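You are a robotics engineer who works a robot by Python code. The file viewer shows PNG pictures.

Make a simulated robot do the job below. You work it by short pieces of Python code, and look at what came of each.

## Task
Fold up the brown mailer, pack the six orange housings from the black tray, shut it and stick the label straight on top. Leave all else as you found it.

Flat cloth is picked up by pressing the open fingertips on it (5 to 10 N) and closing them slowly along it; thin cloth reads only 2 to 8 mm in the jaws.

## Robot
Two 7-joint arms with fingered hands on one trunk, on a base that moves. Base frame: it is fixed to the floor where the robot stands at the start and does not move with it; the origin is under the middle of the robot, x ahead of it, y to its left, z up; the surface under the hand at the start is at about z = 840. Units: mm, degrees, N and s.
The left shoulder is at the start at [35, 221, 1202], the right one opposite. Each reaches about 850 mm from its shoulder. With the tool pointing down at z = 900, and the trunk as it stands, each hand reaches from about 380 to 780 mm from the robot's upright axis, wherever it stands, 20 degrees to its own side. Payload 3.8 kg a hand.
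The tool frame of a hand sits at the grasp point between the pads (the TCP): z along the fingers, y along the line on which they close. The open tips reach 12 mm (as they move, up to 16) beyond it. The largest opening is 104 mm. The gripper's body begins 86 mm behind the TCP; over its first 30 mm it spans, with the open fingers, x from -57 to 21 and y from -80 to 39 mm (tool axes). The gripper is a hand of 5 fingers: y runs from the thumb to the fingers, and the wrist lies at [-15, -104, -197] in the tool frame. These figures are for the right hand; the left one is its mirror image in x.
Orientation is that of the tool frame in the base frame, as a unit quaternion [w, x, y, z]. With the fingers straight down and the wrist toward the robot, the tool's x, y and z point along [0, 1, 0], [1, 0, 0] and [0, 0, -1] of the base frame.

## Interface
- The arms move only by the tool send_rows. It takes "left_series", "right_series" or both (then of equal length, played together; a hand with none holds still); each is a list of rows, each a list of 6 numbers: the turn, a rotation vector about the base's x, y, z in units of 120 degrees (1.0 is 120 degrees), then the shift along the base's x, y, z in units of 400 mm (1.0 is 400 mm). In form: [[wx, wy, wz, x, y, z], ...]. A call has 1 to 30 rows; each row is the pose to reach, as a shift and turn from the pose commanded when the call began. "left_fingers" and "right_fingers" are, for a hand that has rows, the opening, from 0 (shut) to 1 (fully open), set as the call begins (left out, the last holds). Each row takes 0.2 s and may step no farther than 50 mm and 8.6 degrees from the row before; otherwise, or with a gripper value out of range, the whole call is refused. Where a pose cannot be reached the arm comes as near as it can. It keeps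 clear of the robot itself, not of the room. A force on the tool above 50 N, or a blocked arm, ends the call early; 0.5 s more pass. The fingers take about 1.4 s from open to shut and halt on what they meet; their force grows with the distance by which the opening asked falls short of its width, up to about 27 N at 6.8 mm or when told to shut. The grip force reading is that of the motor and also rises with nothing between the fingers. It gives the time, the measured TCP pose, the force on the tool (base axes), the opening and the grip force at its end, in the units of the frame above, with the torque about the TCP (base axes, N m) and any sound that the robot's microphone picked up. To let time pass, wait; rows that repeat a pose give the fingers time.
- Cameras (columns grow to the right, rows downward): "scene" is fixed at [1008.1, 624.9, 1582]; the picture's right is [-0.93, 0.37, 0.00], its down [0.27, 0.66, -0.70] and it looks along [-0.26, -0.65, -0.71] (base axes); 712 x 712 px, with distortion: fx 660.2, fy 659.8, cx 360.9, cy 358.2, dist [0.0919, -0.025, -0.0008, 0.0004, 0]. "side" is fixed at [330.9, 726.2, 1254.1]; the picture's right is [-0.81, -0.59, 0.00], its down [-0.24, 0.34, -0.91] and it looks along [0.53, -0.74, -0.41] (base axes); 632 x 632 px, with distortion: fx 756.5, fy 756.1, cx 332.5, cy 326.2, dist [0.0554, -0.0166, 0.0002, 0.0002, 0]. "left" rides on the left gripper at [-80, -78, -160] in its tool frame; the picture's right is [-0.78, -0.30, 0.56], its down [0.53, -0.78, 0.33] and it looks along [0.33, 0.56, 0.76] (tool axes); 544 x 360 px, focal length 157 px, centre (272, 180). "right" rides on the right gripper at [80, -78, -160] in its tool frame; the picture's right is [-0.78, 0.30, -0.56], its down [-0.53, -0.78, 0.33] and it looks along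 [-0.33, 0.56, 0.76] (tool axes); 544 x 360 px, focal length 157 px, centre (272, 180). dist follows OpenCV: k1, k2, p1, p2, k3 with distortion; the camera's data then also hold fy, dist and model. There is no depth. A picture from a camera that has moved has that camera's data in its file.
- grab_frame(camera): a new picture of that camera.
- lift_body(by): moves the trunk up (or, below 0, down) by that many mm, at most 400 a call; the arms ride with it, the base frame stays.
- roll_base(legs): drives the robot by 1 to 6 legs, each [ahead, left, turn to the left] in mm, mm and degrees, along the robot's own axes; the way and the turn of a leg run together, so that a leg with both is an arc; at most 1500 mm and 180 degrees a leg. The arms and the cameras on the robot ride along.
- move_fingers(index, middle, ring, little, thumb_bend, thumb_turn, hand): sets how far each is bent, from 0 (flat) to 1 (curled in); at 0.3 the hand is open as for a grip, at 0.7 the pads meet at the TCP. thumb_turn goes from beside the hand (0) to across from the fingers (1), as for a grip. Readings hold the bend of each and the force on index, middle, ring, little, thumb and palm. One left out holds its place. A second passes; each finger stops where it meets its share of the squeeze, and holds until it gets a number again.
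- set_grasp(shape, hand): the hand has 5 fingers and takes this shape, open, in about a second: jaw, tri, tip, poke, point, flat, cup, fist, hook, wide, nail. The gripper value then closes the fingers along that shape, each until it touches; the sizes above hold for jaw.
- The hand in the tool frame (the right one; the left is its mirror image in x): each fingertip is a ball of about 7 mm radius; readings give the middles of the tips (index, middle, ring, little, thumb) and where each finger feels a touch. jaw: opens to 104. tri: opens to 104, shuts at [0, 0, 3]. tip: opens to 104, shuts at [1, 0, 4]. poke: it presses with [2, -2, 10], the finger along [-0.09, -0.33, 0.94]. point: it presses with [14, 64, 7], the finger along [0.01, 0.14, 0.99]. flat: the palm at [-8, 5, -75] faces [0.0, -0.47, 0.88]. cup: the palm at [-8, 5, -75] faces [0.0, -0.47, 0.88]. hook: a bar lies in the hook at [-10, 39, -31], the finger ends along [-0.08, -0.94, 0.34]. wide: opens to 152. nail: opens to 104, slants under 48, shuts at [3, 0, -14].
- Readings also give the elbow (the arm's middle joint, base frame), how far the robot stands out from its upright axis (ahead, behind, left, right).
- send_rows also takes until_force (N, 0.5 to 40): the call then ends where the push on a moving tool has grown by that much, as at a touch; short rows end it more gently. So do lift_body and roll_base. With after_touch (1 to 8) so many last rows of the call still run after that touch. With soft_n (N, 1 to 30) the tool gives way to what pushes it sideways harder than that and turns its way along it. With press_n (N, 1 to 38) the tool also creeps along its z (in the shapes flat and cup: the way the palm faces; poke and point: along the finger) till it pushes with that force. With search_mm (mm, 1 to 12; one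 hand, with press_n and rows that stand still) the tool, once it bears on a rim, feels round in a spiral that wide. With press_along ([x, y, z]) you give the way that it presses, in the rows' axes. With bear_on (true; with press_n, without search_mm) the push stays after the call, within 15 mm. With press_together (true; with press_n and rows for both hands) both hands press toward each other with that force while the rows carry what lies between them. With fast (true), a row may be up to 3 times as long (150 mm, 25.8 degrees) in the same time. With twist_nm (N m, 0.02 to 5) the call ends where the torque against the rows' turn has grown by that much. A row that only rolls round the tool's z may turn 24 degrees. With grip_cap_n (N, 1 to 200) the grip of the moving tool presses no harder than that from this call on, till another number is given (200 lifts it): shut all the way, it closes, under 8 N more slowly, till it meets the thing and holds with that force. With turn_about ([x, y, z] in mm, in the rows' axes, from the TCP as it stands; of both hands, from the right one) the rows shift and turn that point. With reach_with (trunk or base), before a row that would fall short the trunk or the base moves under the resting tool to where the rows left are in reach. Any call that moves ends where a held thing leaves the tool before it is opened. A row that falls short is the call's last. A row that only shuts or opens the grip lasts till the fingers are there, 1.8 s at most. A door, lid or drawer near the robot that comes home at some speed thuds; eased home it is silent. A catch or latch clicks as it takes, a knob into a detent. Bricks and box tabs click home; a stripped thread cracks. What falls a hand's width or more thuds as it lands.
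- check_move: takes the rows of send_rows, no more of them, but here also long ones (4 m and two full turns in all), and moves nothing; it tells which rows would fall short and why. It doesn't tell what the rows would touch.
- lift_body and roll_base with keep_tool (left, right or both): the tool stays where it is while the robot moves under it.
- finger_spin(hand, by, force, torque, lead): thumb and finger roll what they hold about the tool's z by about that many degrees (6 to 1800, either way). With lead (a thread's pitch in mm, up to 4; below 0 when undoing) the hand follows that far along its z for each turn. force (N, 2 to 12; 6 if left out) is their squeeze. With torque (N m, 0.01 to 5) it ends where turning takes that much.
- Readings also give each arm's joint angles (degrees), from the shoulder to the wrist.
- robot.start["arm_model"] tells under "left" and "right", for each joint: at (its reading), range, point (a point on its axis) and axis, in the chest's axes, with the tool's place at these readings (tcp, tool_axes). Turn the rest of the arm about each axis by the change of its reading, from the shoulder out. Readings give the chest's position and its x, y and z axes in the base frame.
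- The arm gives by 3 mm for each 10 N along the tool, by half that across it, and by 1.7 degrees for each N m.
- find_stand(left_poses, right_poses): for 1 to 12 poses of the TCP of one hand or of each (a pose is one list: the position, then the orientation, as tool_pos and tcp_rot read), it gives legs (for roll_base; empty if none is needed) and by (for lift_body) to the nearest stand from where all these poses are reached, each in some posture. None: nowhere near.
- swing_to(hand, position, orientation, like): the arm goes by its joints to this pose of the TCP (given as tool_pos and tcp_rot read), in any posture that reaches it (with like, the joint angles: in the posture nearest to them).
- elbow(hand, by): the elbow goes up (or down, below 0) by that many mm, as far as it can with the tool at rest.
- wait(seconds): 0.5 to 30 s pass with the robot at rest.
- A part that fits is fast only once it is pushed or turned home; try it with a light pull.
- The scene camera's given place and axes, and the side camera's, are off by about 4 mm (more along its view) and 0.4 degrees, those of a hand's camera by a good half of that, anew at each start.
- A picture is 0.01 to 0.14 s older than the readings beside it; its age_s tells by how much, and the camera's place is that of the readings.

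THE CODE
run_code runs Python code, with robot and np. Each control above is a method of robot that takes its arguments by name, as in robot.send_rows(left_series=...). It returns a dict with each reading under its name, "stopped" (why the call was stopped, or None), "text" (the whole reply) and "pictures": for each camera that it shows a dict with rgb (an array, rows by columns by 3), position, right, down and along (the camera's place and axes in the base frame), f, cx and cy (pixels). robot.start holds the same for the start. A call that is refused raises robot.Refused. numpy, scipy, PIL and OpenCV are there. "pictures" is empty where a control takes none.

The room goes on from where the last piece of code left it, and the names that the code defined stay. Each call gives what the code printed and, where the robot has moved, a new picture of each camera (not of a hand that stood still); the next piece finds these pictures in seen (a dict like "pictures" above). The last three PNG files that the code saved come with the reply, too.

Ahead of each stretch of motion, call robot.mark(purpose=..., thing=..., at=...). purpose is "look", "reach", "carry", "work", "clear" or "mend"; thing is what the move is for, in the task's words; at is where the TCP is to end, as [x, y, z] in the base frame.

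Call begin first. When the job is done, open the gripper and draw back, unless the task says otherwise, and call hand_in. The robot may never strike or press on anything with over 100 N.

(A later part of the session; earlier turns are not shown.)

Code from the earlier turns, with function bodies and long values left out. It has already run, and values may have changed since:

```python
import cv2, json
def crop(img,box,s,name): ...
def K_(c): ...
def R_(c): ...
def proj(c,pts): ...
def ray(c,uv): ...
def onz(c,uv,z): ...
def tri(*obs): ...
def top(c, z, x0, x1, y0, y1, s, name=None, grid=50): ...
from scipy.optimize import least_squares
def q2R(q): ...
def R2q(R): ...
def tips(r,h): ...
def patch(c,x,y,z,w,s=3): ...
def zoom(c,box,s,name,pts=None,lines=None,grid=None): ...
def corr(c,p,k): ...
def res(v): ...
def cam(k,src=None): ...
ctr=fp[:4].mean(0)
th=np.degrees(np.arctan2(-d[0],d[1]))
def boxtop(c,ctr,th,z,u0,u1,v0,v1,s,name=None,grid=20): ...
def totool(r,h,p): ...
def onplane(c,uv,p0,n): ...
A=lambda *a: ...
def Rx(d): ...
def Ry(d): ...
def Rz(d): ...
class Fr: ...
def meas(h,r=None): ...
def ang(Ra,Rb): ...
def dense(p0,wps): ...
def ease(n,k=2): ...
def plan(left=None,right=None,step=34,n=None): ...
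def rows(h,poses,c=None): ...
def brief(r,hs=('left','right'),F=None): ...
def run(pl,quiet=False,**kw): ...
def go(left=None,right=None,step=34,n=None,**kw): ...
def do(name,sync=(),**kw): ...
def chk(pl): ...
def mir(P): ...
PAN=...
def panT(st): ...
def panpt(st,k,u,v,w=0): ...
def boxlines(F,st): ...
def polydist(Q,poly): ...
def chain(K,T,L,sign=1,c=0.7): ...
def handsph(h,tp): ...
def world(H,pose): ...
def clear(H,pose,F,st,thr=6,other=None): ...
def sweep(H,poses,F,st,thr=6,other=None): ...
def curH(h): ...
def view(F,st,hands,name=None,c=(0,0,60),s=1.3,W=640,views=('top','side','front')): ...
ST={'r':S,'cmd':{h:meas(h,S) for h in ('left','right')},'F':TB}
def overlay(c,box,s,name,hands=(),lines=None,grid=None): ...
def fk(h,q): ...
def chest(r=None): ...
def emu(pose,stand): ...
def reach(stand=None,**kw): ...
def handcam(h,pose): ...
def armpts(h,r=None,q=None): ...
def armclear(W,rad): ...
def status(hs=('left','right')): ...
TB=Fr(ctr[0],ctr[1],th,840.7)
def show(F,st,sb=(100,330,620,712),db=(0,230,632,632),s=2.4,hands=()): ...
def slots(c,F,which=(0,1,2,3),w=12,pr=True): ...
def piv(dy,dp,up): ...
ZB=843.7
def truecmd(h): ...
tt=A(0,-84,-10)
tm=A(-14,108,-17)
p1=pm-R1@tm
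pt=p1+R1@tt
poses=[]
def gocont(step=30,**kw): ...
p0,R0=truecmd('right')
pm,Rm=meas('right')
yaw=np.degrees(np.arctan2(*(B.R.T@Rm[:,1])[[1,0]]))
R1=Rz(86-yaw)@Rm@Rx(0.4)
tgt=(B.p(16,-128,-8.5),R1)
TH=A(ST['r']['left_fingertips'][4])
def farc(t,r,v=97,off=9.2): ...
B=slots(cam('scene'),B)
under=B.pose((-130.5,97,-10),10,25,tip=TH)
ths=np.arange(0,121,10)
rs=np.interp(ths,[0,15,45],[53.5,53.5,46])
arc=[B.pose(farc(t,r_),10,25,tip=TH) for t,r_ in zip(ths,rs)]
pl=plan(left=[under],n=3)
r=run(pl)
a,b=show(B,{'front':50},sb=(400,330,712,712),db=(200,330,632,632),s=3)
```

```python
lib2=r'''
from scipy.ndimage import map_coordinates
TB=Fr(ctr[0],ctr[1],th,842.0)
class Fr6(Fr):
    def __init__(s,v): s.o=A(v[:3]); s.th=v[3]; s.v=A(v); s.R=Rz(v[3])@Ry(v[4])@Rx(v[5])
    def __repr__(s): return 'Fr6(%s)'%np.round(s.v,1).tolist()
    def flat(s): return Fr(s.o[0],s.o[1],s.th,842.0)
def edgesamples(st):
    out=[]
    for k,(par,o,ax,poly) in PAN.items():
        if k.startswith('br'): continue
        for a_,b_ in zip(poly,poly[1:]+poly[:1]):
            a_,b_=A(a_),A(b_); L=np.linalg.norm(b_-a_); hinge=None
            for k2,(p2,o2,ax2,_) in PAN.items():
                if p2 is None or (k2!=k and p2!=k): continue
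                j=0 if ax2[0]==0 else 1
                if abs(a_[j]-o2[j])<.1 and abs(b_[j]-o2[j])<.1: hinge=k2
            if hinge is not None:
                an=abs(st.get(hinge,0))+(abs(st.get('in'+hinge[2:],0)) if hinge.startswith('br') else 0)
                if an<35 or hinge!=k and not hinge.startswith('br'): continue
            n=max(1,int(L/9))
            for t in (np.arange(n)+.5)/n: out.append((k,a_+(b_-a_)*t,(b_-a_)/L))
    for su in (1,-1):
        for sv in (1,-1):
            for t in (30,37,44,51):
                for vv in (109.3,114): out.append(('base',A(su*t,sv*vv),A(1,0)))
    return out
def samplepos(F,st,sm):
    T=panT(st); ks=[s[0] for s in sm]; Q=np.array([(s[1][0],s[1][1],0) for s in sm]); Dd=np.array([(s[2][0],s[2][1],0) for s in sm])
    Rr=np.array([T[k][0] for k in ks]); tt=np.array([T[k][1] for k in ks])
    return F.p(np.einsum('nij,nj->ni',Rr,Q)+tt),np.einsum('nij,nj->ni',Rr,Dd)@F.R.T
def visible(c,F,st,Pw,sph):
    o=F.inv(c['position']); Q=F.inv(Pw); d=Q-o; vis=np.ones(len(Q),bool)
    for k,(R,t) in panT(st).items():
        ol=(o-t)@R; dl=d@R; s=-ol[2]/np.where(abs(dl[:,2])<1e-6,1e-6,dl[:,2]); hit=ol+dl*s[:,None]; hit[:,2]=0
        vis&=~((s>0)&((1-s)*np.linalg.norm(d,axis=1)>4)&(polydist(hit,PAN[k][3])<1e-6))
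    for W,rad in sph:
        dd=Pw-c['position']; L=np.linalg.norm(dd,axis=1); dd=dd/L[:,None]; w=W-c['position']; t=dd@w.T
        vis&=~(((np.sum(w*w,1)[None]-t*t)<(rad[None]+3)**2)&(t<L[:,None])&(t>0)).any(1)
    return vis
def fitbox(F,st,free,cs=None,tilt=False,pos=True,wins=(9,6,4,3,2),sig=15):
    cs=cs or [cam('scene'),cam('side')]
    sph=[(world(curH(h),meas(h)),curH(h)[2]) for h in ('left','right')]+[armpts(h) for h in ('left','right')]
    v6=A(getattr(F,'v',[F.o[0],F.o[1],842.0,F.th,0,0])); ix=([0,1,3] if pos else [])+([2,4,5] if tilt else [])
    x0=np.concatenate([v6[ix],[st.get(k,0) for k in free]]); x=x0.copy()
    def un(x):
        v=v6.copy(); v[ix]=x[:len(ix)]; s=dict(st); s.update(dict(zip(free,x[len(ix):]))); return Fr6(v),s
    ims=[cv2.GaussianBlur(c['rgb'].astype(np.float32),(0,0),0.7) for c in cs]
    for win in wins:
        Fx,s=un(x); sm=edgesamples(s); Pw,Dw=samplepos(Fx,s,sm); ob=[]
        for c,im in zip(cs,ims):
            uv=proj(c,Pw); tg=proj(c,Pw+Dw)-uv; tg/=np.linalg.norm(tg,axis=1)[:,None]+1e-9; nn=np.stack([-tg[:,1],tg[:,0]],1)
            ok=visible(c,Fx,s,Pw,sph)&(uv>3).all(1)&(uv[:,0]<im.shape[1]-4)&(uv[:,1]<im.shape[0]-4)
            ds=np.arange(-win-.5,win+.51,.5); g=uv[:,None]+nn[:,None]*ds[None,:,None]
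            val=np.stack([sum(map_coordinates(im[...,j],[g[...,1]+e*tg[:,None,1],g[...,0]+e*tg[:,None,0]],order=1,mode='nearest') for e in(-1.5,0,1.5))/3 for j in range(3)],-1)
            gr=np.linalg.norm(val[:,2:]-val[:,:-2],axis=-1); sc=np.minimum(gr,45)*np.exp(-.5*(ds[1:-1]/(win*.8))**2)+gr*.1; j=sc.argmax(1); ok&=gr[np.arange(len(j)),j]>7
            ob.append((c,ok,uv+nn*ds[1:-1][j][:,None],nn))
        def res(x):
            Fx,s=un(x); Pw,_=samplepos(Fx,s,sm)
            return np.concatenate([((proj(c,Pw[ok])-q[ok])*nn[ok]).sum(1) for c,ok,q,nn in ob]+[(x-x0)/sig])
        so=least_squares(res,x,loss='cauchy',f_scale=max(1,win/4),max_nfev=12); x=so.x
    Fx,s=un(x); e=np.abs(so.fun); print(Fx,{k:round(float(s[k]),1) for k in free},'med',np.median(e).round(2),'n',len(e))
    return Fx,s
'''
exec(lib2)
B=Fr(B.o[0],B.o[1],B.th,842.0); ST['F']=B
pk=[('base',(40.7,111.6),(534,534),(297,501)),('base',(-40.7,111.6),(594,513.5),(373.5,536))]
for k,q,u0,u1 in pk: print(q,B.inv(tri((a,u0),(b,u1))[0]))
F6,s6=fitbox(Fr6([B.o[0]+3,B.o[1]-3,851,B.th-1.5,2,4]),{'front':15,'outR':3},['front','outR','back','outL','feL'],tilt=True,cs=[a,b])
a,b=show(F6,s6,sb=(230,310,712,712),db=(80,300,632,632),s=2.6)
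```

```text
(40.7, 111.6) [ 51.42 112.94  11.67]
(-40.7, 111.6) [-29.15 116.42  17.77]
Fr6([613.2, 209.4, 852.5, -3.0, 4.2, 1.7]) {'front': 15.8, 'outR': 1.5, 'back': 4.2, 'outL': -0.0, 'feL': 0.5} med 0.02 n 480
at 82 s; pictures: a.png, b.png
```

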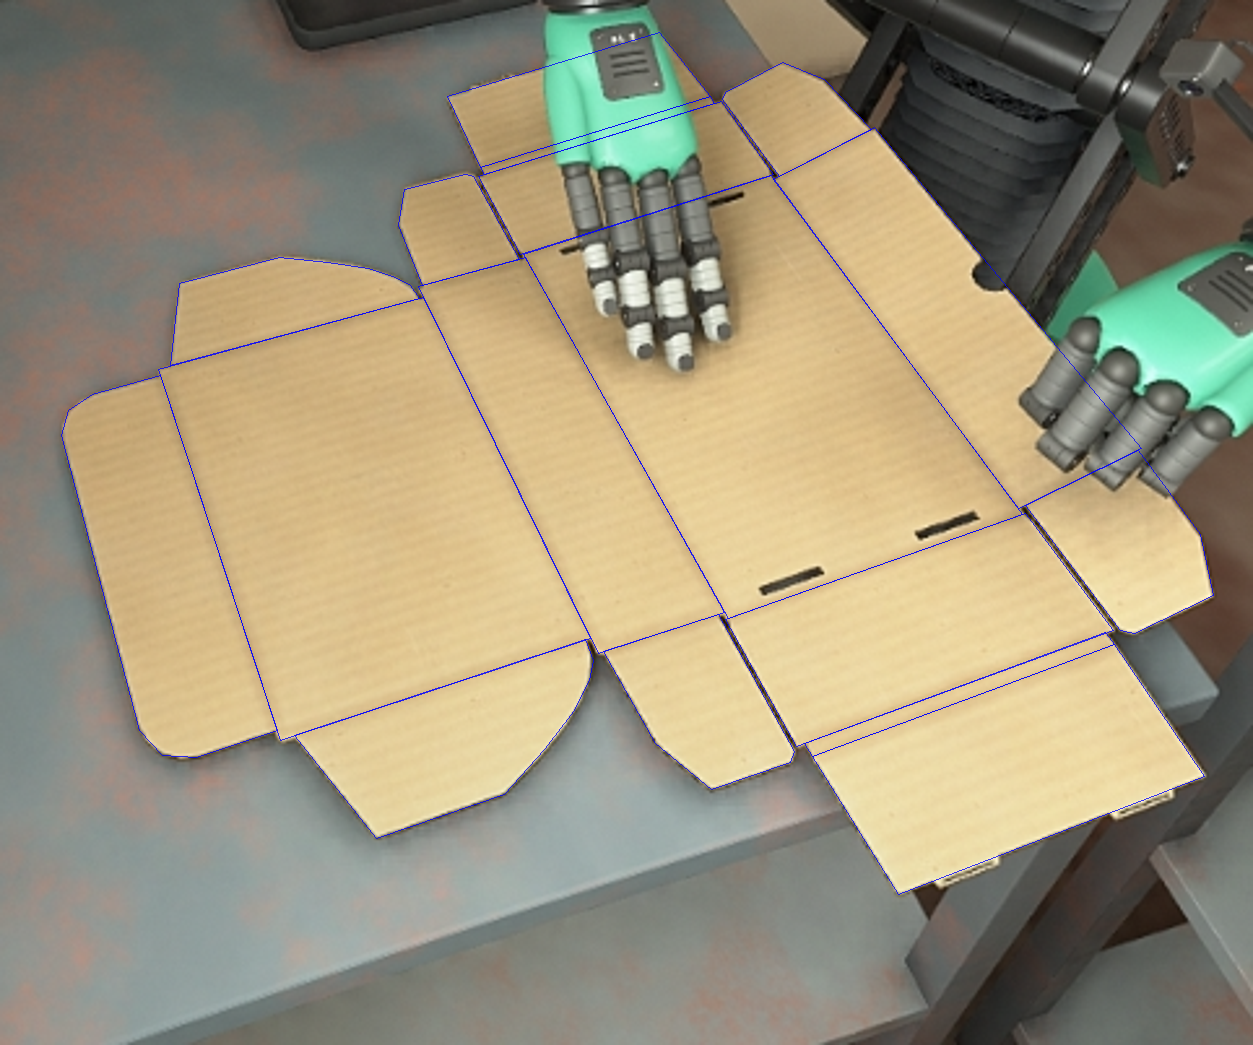

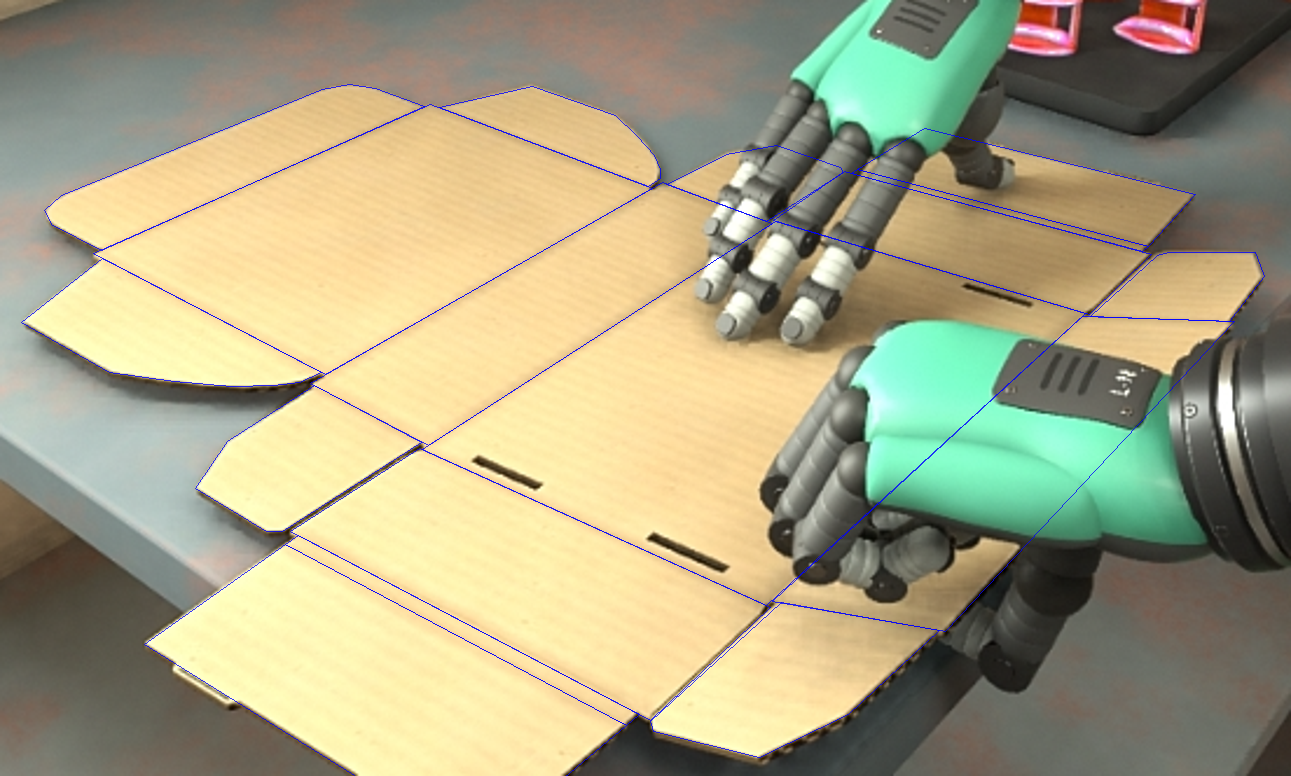

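```python
r=ST['r']; print(B.inv(tips(r,'right')))
p0,R0=truecmd('right'); tt=A(0,-84,-10); pt=p0+R0@tt
R1=R0@Rx(4.0); p1=pt-R1@tt
pl=plan(right=[(p1,R1)],n=4); pl['right']+=[(p1,R1)]*3
robot.mark(purpose='work',thing='brown mailer: hold the base down',at=list(p1))
r=run(pl,press_n=26,press_along=[0,0,-1]); brief(r,['left']); print(B.inv(tips(r,'right')),B.inv(tips(r,'left'))[4])
a,b=cam('scene'),cam('side')
F6,s6=fitbox(Fr6([613,209,845,-3,1,.5]),{'front':30},['front','outR','back'],tilt=True,cs=[a,b])
a,b=show(F6,s6,sb=(230,310,712,712),db=(80,300,632,632),s=2.6)
```

```text
[[  12.36  -26.68   15.59]
 [  38.44  -18.66   12.1 ]
 [  55.33  -29.65   17.32]
 [  66.09  -50.35   32.66]
 [   9.19 -208.86   11.95]]
t 84.2 stopped: None
  right tcp [  15.48 -122.55  -13.1 ] err [0. 0. 0.] 0.0deg F [-0.83  1.48 23.6 ] gap 167.9 ff [6.2, 6.6, 5.5, 0.1, 5.1, 0.0] elb [ -78. -533.  179.]
   left_mean force : [-0.79, 1.55, -6.18]
   left_touch : [None, None, None, None, [-0.7, -25.0, -17.0]]
   right_mean force : [-0.5, -2.0, 23.73]
   right_touch : [[11.1, 98.0, -22.4], [-13.3, 109.9, -20.4], [-32.6, 97.2, -17.9], None, [0.0, -83.8, -11.8]]
   right joints allow a turn about the tool's z of : [130.0, -110.0]
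   stops so far : 2
t 84.2 stopped: None
  left tcp [-83.59 106.7   27.4 ] err [-1.26  3.36 -1.8 ] 0.3deg F [-1.23  1.47 -6.  ] gap 17.6 ff [0.0, 0.0, 0.0, 0.0, 5.6, 0.0] elb [-589.  100.  164.]
   left_mean force : [-0.79, 1.55, -6.18]
   left_touch : [None, None, None, None, [-0.7, -25.0, -17.0]]
   right_mean force : [-0.5, -2.0, 23.73]
   right_touch : [[11.1, 98.0, -22.4], [-13.3, 109.9, -20.4], [-32.6, 97.2, -17.9], None, [0.0, -83.8, -11.8]]
   right joints allow a turn about the tool's z of : [130.0, -110.0]
   stops so far : 2
[[  11.07  -22.75    6.93]
 [  34.53  -12.2     6.31]
 [  53.89  -26.88    7.11]
 [  64.25  -45.98   23.83]
 [   9.16 -205.89    8.02]] [-115.86   99.29   27.42]
Fr6([613.3, 209.6, 844.0, -3.1, 0.6, -0.0]) {'front': 36.1, 'outR': -0.1, 'back': 0.6} med 0.05 n 495
at 84 s; pictures: scene, right, side, a.png, b.png
```

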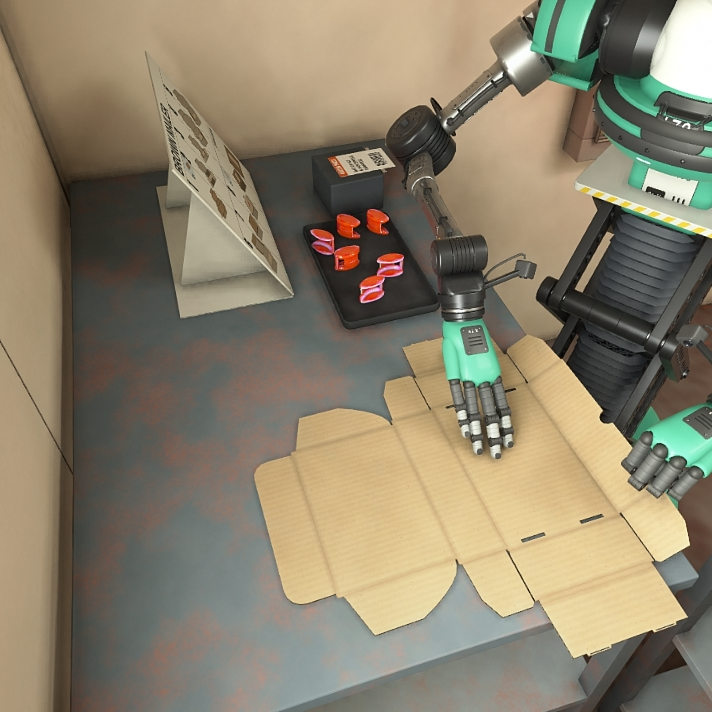

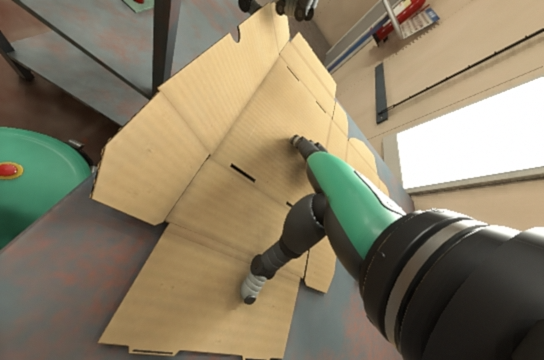

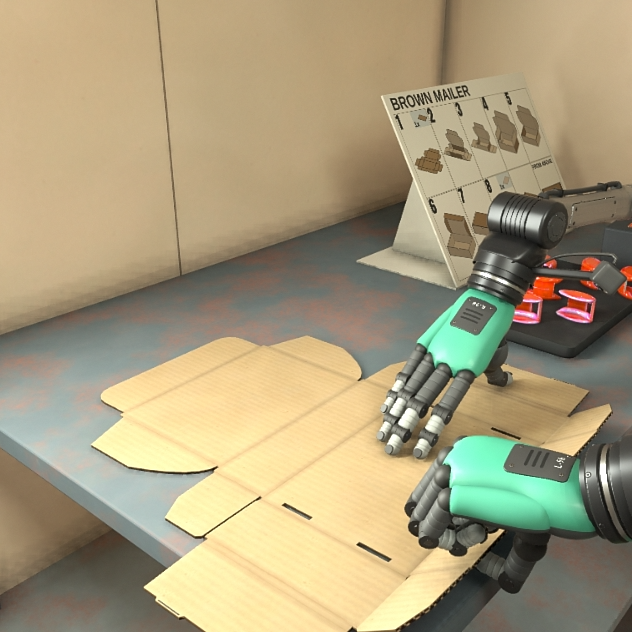

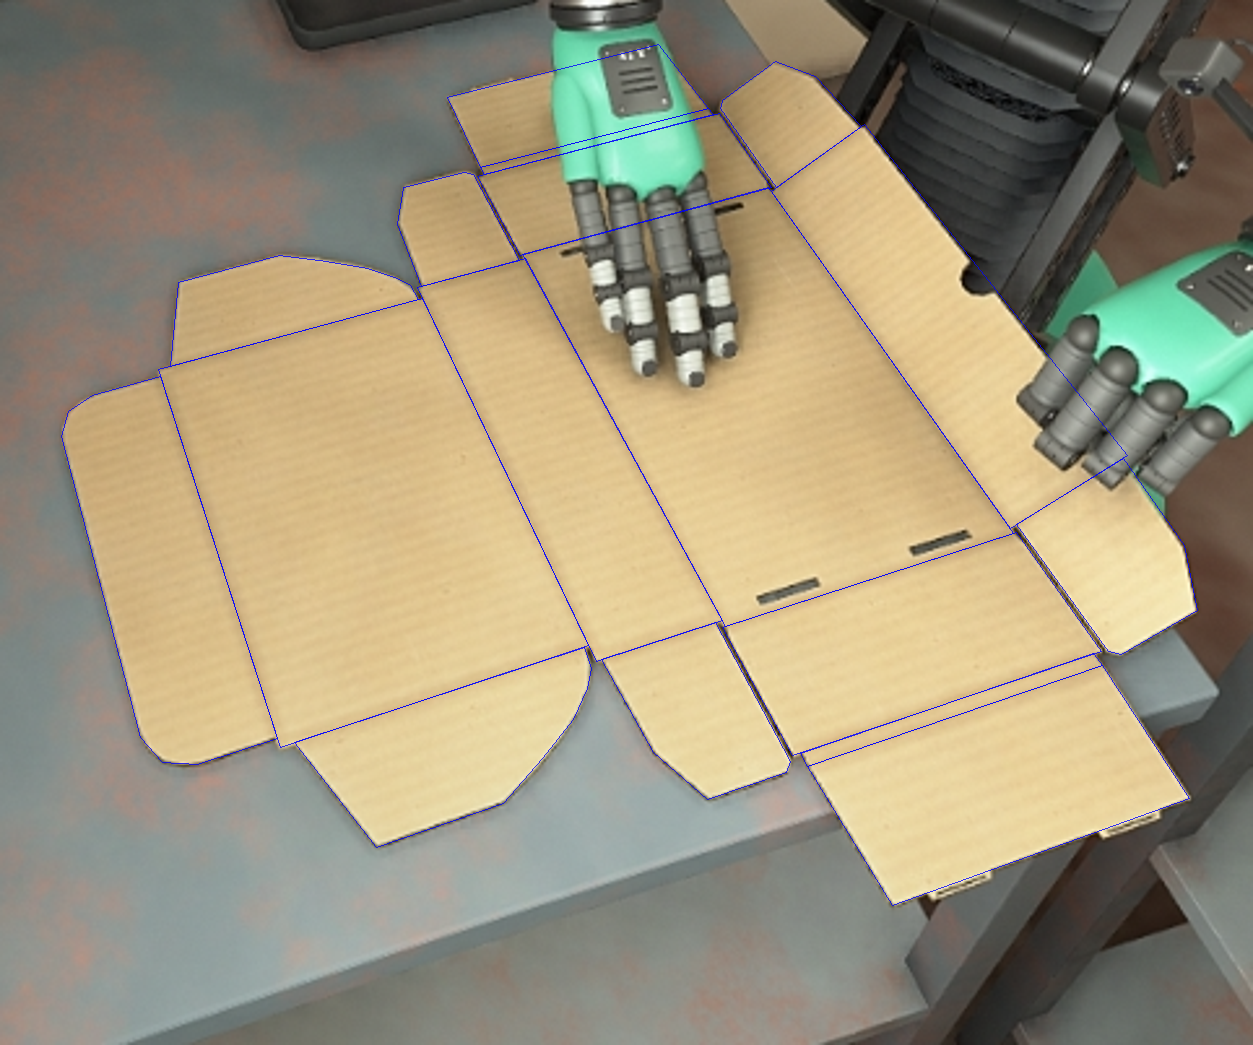

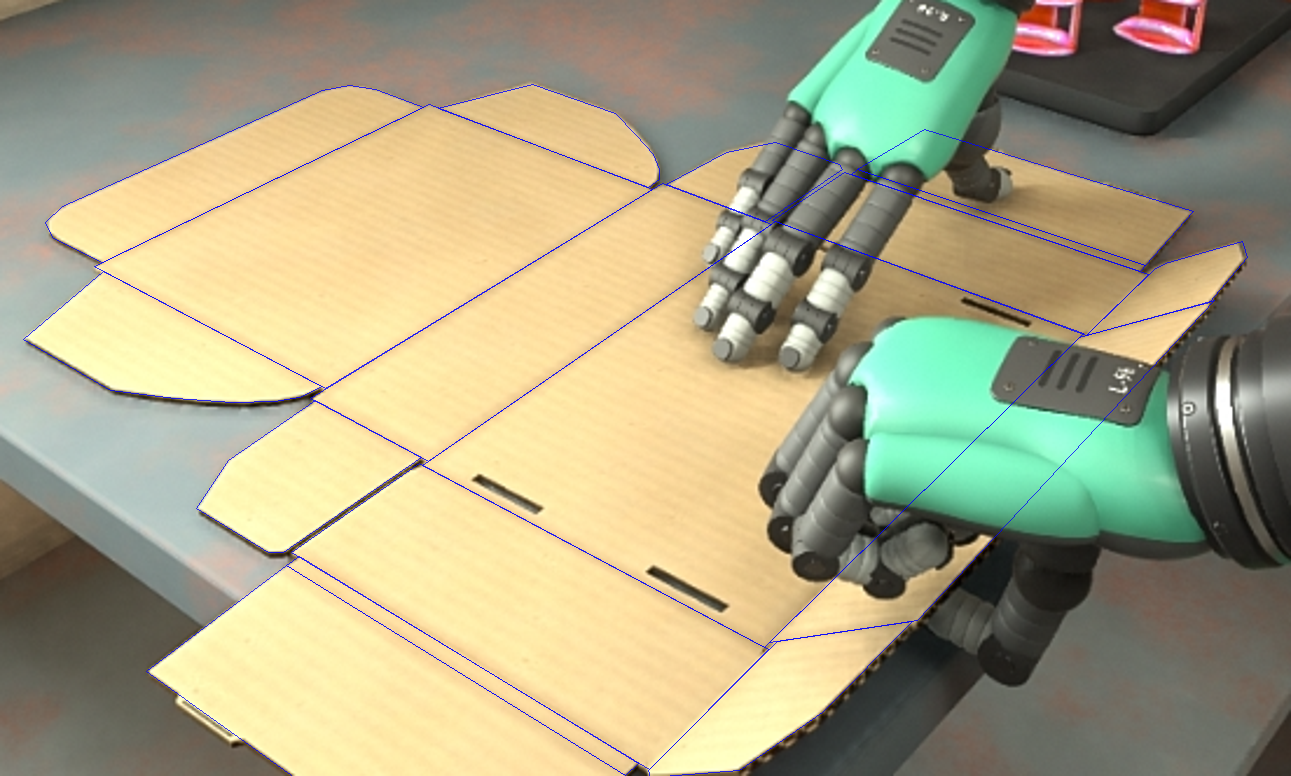

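```python
B=F6.flat(); ST['F']=B
def farc(t,r,v=97,off=8.3): 
    t=np.radians(t); return (-76.5-r*np.cos(t)-off*np.sin(t),v,1.0+r*np.sin(t)-off*np.cos(t))
truecmd('left'); TH=A(ST['r']['left_fingertips'][4]); print(B.inv(tips(ST['r'],'left'))[4],farc(36,56))
TH=A(-0.9,-28,-14.3)
ths=np.arange(44,125,8); rs=np.interp(ths,[36,70],[55,51]); vs=np.interp(ths,[36,90],[99,62])
arc=[B.pose(farc(t,r_,v),12,25,tip=TH) for t,r_,v in zip(ths,rs,vs)]
sweep(curH('left'),arc,B,[{'front':t} for t in ths],thr=6,other=(curH('right'),meas('right')))
robot.mark(purpose='work',thing='brown mailer: fold the front wall up',at=list(arc[-1][0]))
r=run({'left':arc}); status(['left']); print(r['right_force'],r['right_finger forces'])
a,b=cam('scene'),cam('side')
F6,s6=fitbox(B,{'front':115},['front'],cs=[a,b])
a,b=show(F6,s6,sb=(230,310,712,712),db=(80,300,632,632),s=2.6)
```

```text
[-126.38   92.65   27.42] (np.float64(-126.6835692790246), 97, np.float64(27.20113307506643))
near: {'thumbD-front': (0.1, 10)}
t 86.9 stopped: None
  left tcp [-26.76  69.46  50.1 ] err [-2.44  0.04  3.3 ] 0.2deg F [-3.46  1.01  0.9 ] gap 16.4 ff [0.0, 0.0, 0.0, 0.0, 3.8, 0.0] elb [-529.   62.  139.]
   left_touch : [None, None, None, None, [-5.8, -23.6, -7.8]]
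   right_touch : [[9.8, 96.9, -21.4], [-14.5, 109.5, -19.7], [-32.7, 97.0, -17.7], None, [0.1, -84.4, -11.4]]
   left joints allow a turn about the tool's z of : [210.0, -100.0]
   stops so far : 2
  left q [22.7, 37.5, -31.7, 109.2, 18.9, -43.4, 25.9] {'board1': 61, 'board2': 42, 'board3': 50}
[0.5, 3.3, 20.8] [6.4, 6.9, 4.3, 0.1, 4.5, 0.1]
Fr6([613.6, 208.9, 842.0, -3.5, 0.0, 0.0]) {'front': 120.4} med 0.45 n 458
at 87 s; pictures: scene, left, side, a.png, b.png
```

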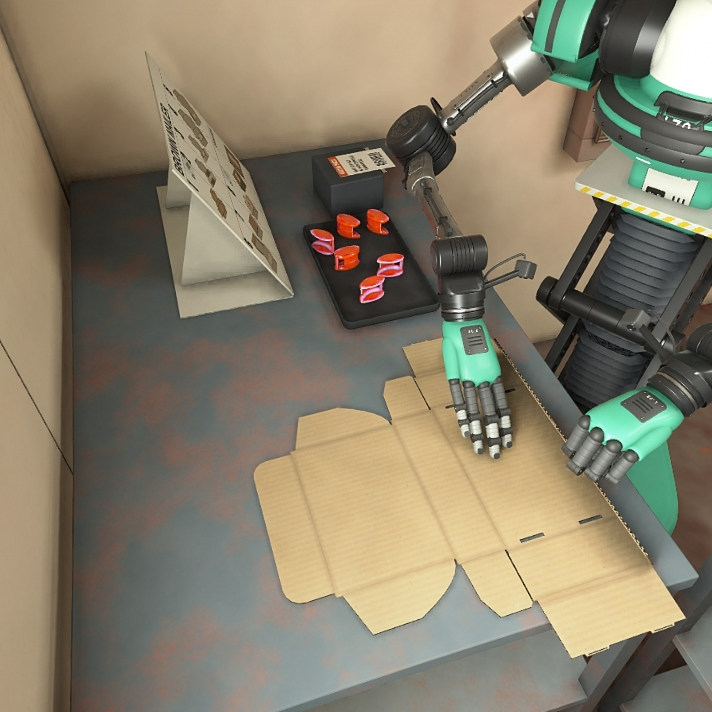

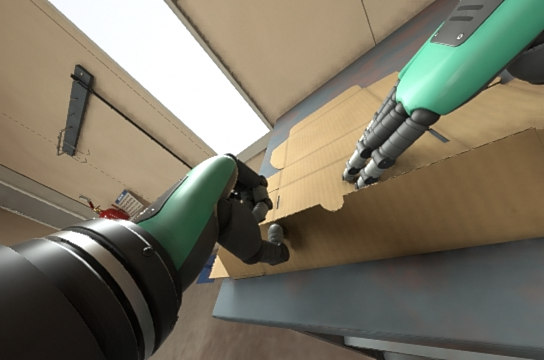

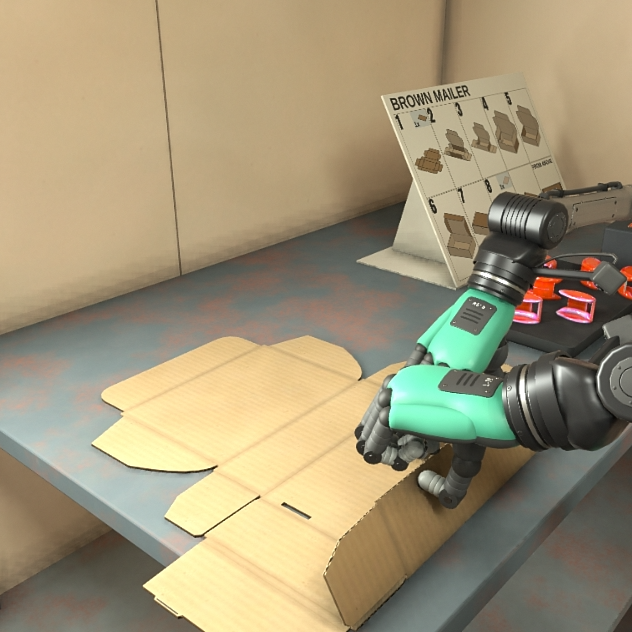

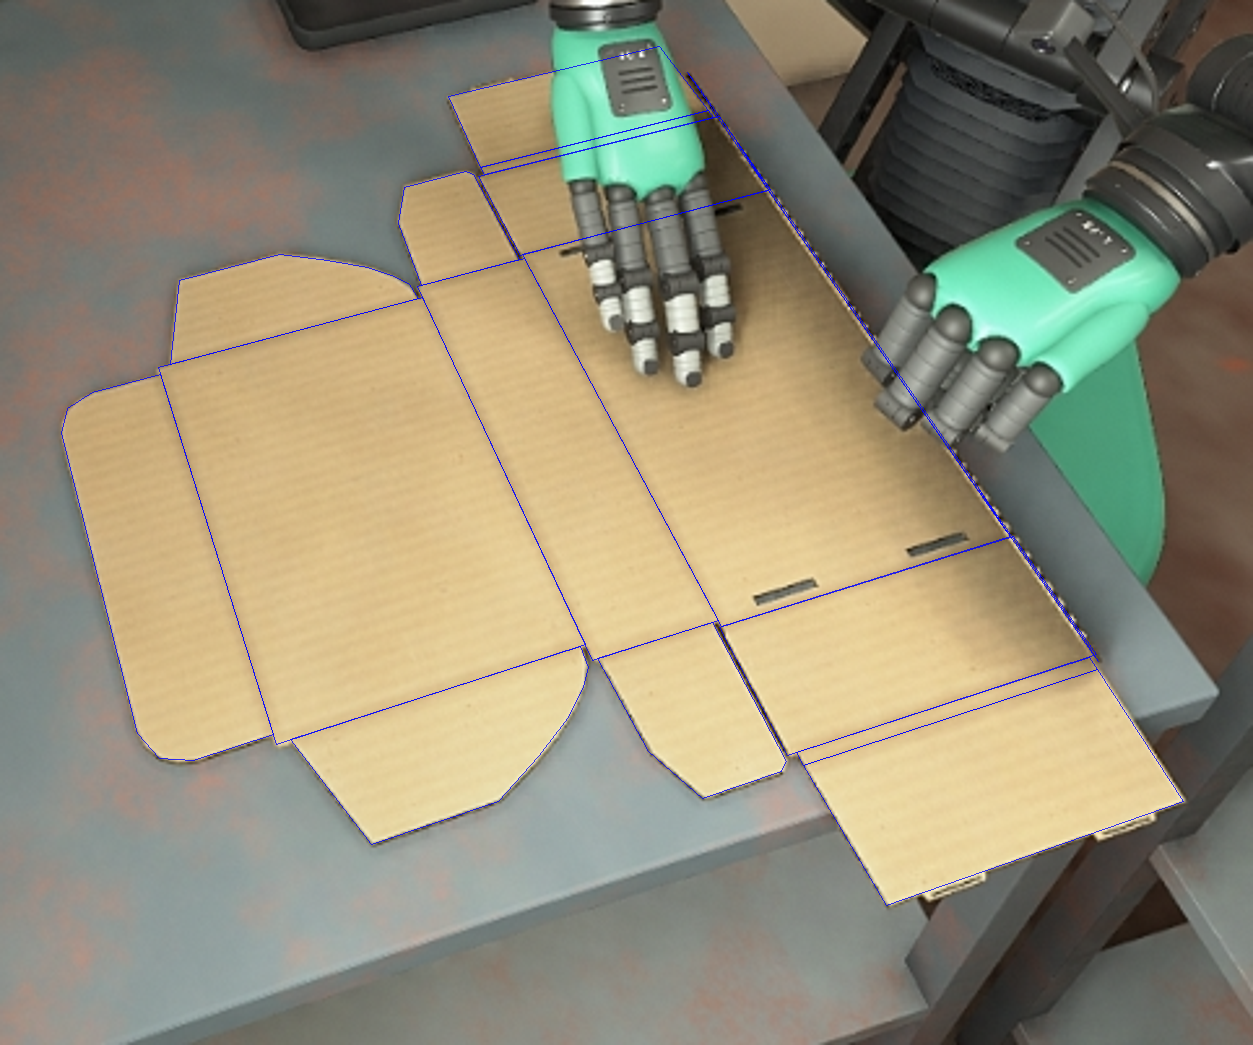

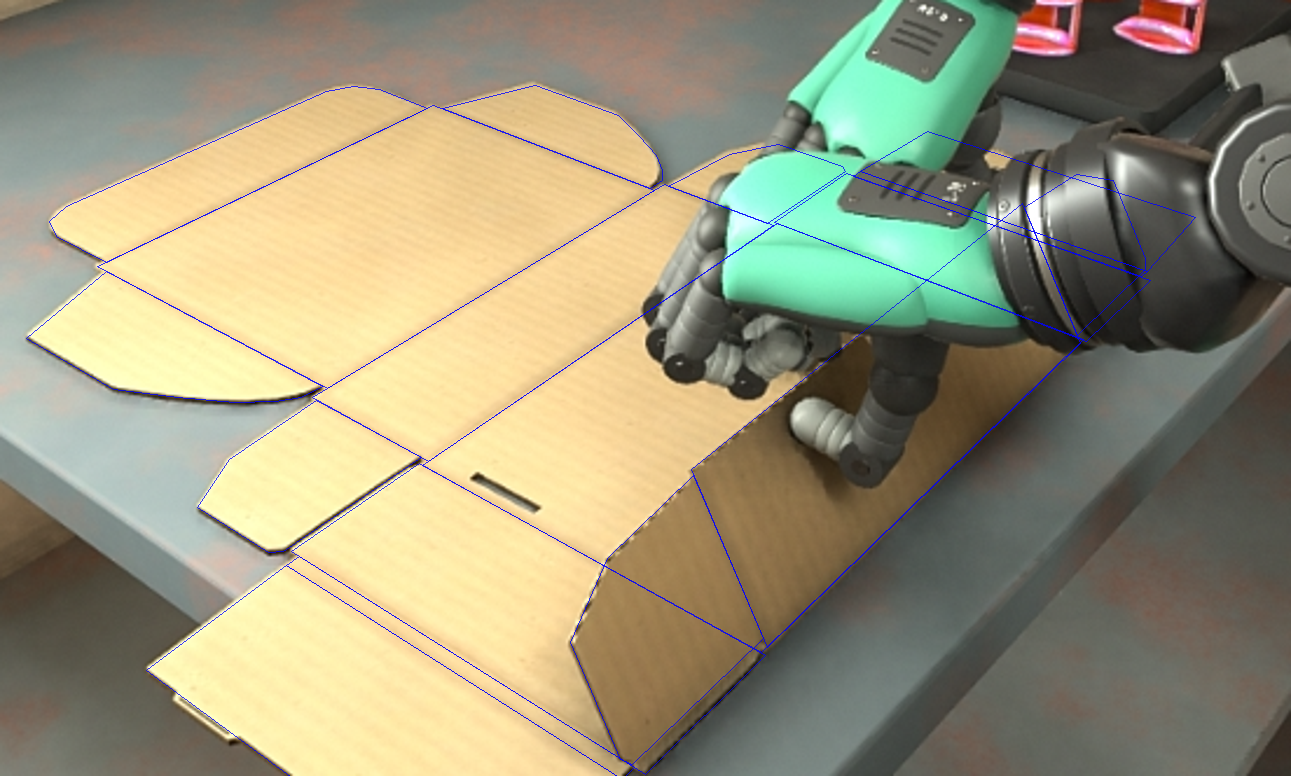

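```python
B=F6.flat(); ST['F']=B
robot.mark(purpose='clear',thing='brown mailer: front wall',at=list(B.pose(farc(72,51,62),12,25,tip=TH)[0]))
r=run({'left':[B.pose(farc(t,51,62),12,25,tip=TH) for t in (116,104,92,81,72)]})
a,b=cam('scene'),cam('side')
F6,s6=fitbox(B,{'front':88},['front'],cs=[a,b],wins=(14,9,6,4,3,2))
a,b=show(F6,s6,sb=(380,310,712,712),db=(230,330,632,632),s=2.6)
```

```text
t 88.8 stopped: None
  left tcp [-69.46  70.08  46.9 ] err [0.15 0.66 1.09] 0.4deg F [-1.41  0.11  1.  ] gap 15.6 ff [0.0, 0.0, 0.0, 0.0, 1.3, 0.1] elb [-572.   62.  146.]
   left_touch : [None, None, None, None, [-5.2, -21.9, -10.8]]
   right_touch : [[9.2, 96.7, -20.2], [-14.4, 110.4, -19.2], [-32.2, 97.3, -17.7], None, [0.6, -84.1, -10.4]]
   left joints allow a turn about the tool's z of : [220.0, -100.0]
   stops so far : 2
Fr6([613.7, 208.7, 842.0, -3.4, 0.0, 0.0]) {'front': 73.6} med 0.03 n 463
at 89 s; pictures: scene, left, side, a.png, b.png
```

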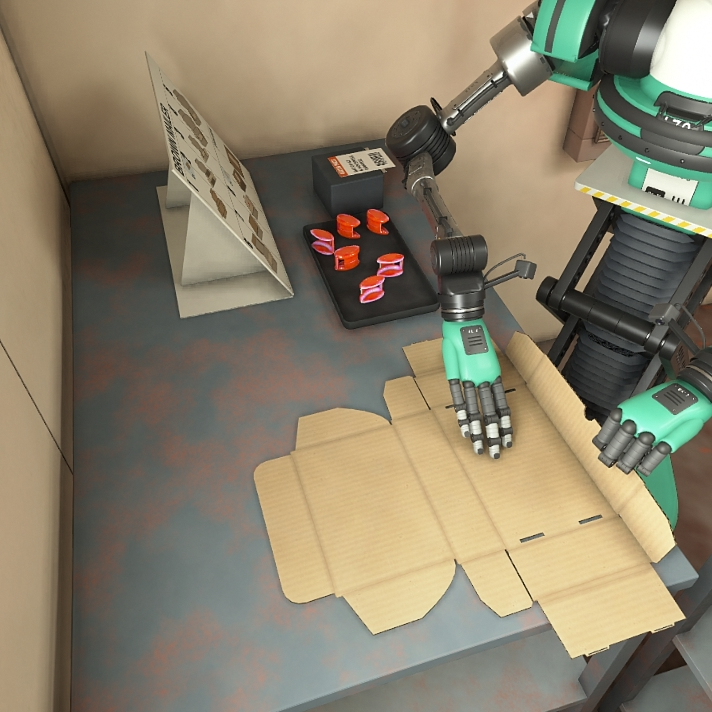

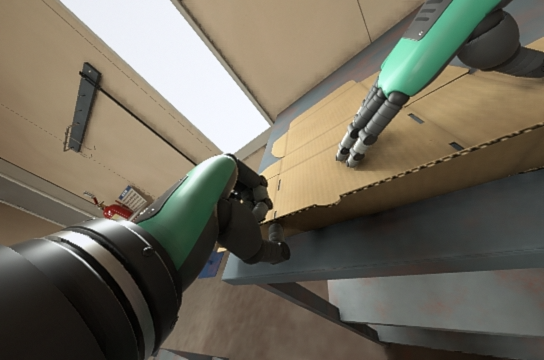

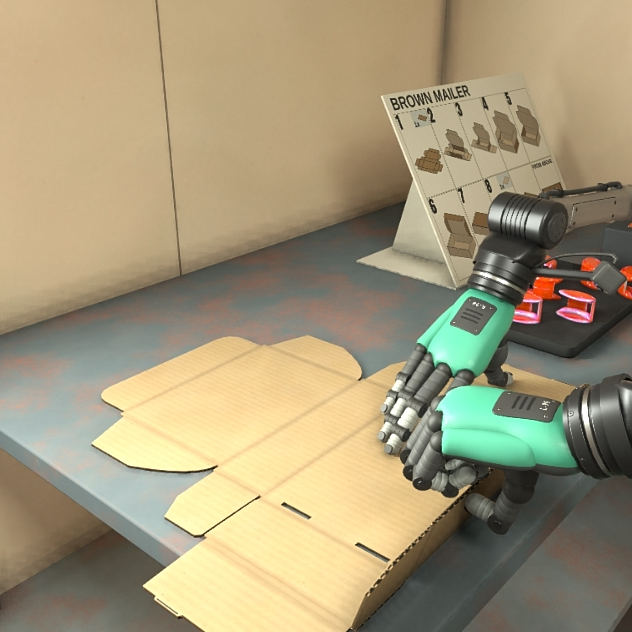

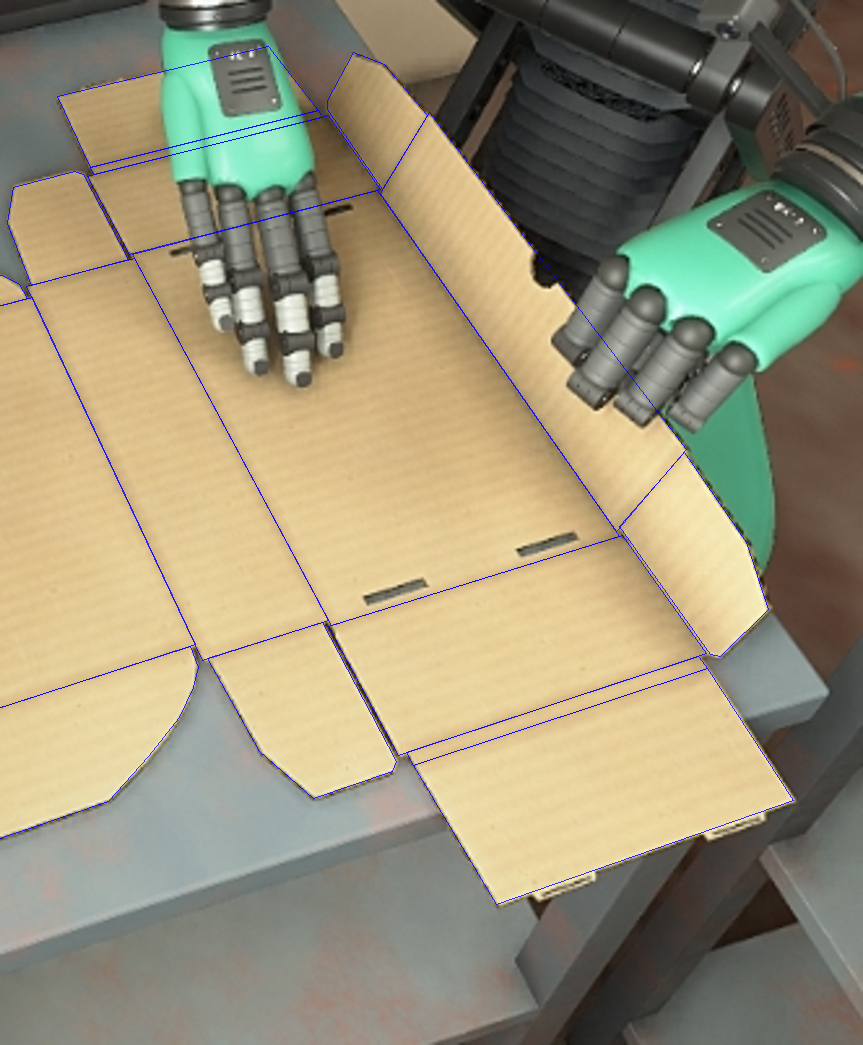

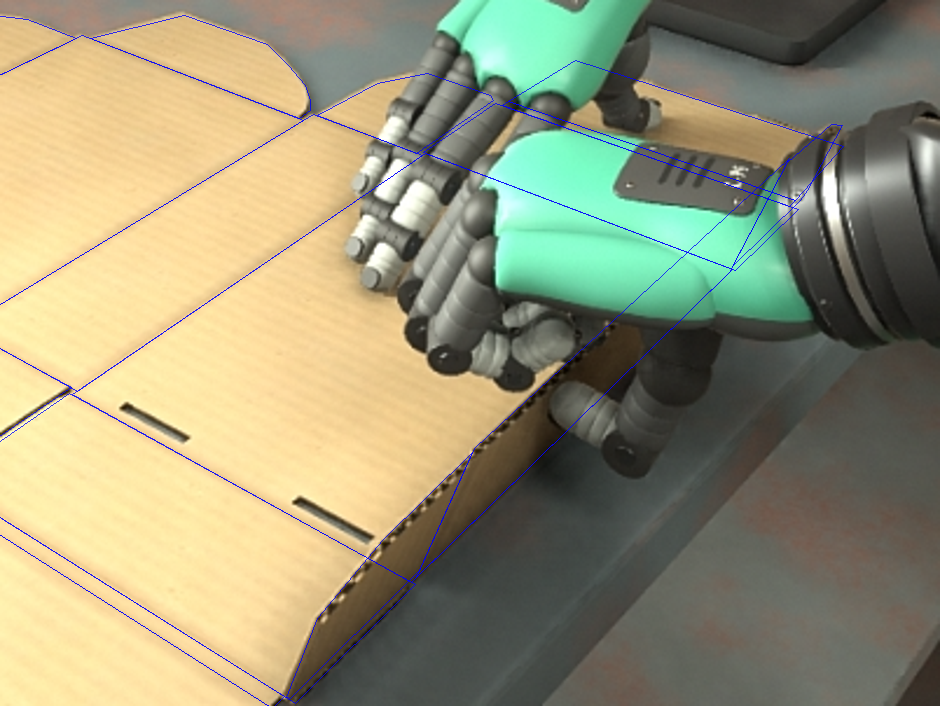

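```python
ths=np.array([84,98,112,126,138,149,158,165,169]); ps=np.interp(ths,[100,160],[25,4])
arc=[B.pose(farc(t,52,66),12,p,tip=TH) for t,p in zip(ths,ps)]
sweep(curH('left'),arc,B,[{'front':t} for t in ths],thr=6,other=(curH('right'),meas('right')))
sweep(curH('right'),[meas('right')]*len(ths),B,[{'front':t} for t in ths],thr=8)
robot.mark(purpose='work',thing='brown mailer: crease the front wall',at=list(arc[-1][0]))
r=run({'left':arc}); status(['left']); print(r['right_force'],r['right_finger forces'])
a,b=cam('scene'),cam('side')
F6,s6=fitbox(B,{'front':165},['front'],cs=[a,b],wins=(10,6,4,3,2))
a,b=show(F6,s6,sb=(380,310,712,712),db=(230,330,632,632),s=2.6)
```

```text
near: {'thumbD-front': (-0.7, 0)}
near: {'indexD-base': (-1.6, 0), 'middleD-base': (-1.5, 0), 'ringD-base': (-1.9, 0), 'thumbD-inR': (-1.6, 0), 'indexD-table': (0.2, 0), 'middleD-table': (0.3, 0), 'ringD-table': (-0.1, 0), 'thumbD-table': (0.2, 0), 'indexM-front': (7.8, 7)}
t 90.8 stopped: None
  left tcp [-4.81 72.9  26.  ] err [-5.88  0.01 19.24] 0.2deg F [-23.46  -1.43  32.3 ] gap 16.8 ff [0.0, 0.1, 0.1, 0.1, 40.5, 0.0] elb [-440.   66.  160.]
   left_touch : [None, None, None, None, [-2.9, -25.1, -8.0]]
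   right_touch : [[15.9, 97.5, -21.7], [-9.1, 111.0, -20.4], None, None, [-0.8, -84.2, -10.5]]
   left joints allow a turn about the tool's z of : [90.0, -130.0]
   stops so far : 2
  left q [40.7, 29.0, -38.9, 91.3, 32.8, -63.6, 16.7] {'board1': 69, 'board2': 33, 'board3': 32}
[9.5, 1.8, 19.0] [6.4, 9.0, 0.0, 0.1, 3.0, 0.0]
Fr6([616.5, 207.8, 842.0, -4.5, 0.0, 0.0]) {'front': 146.9} med 0.07 n 407
at 91 s; pictures: scene, right, left, side, a.png, b.png
```

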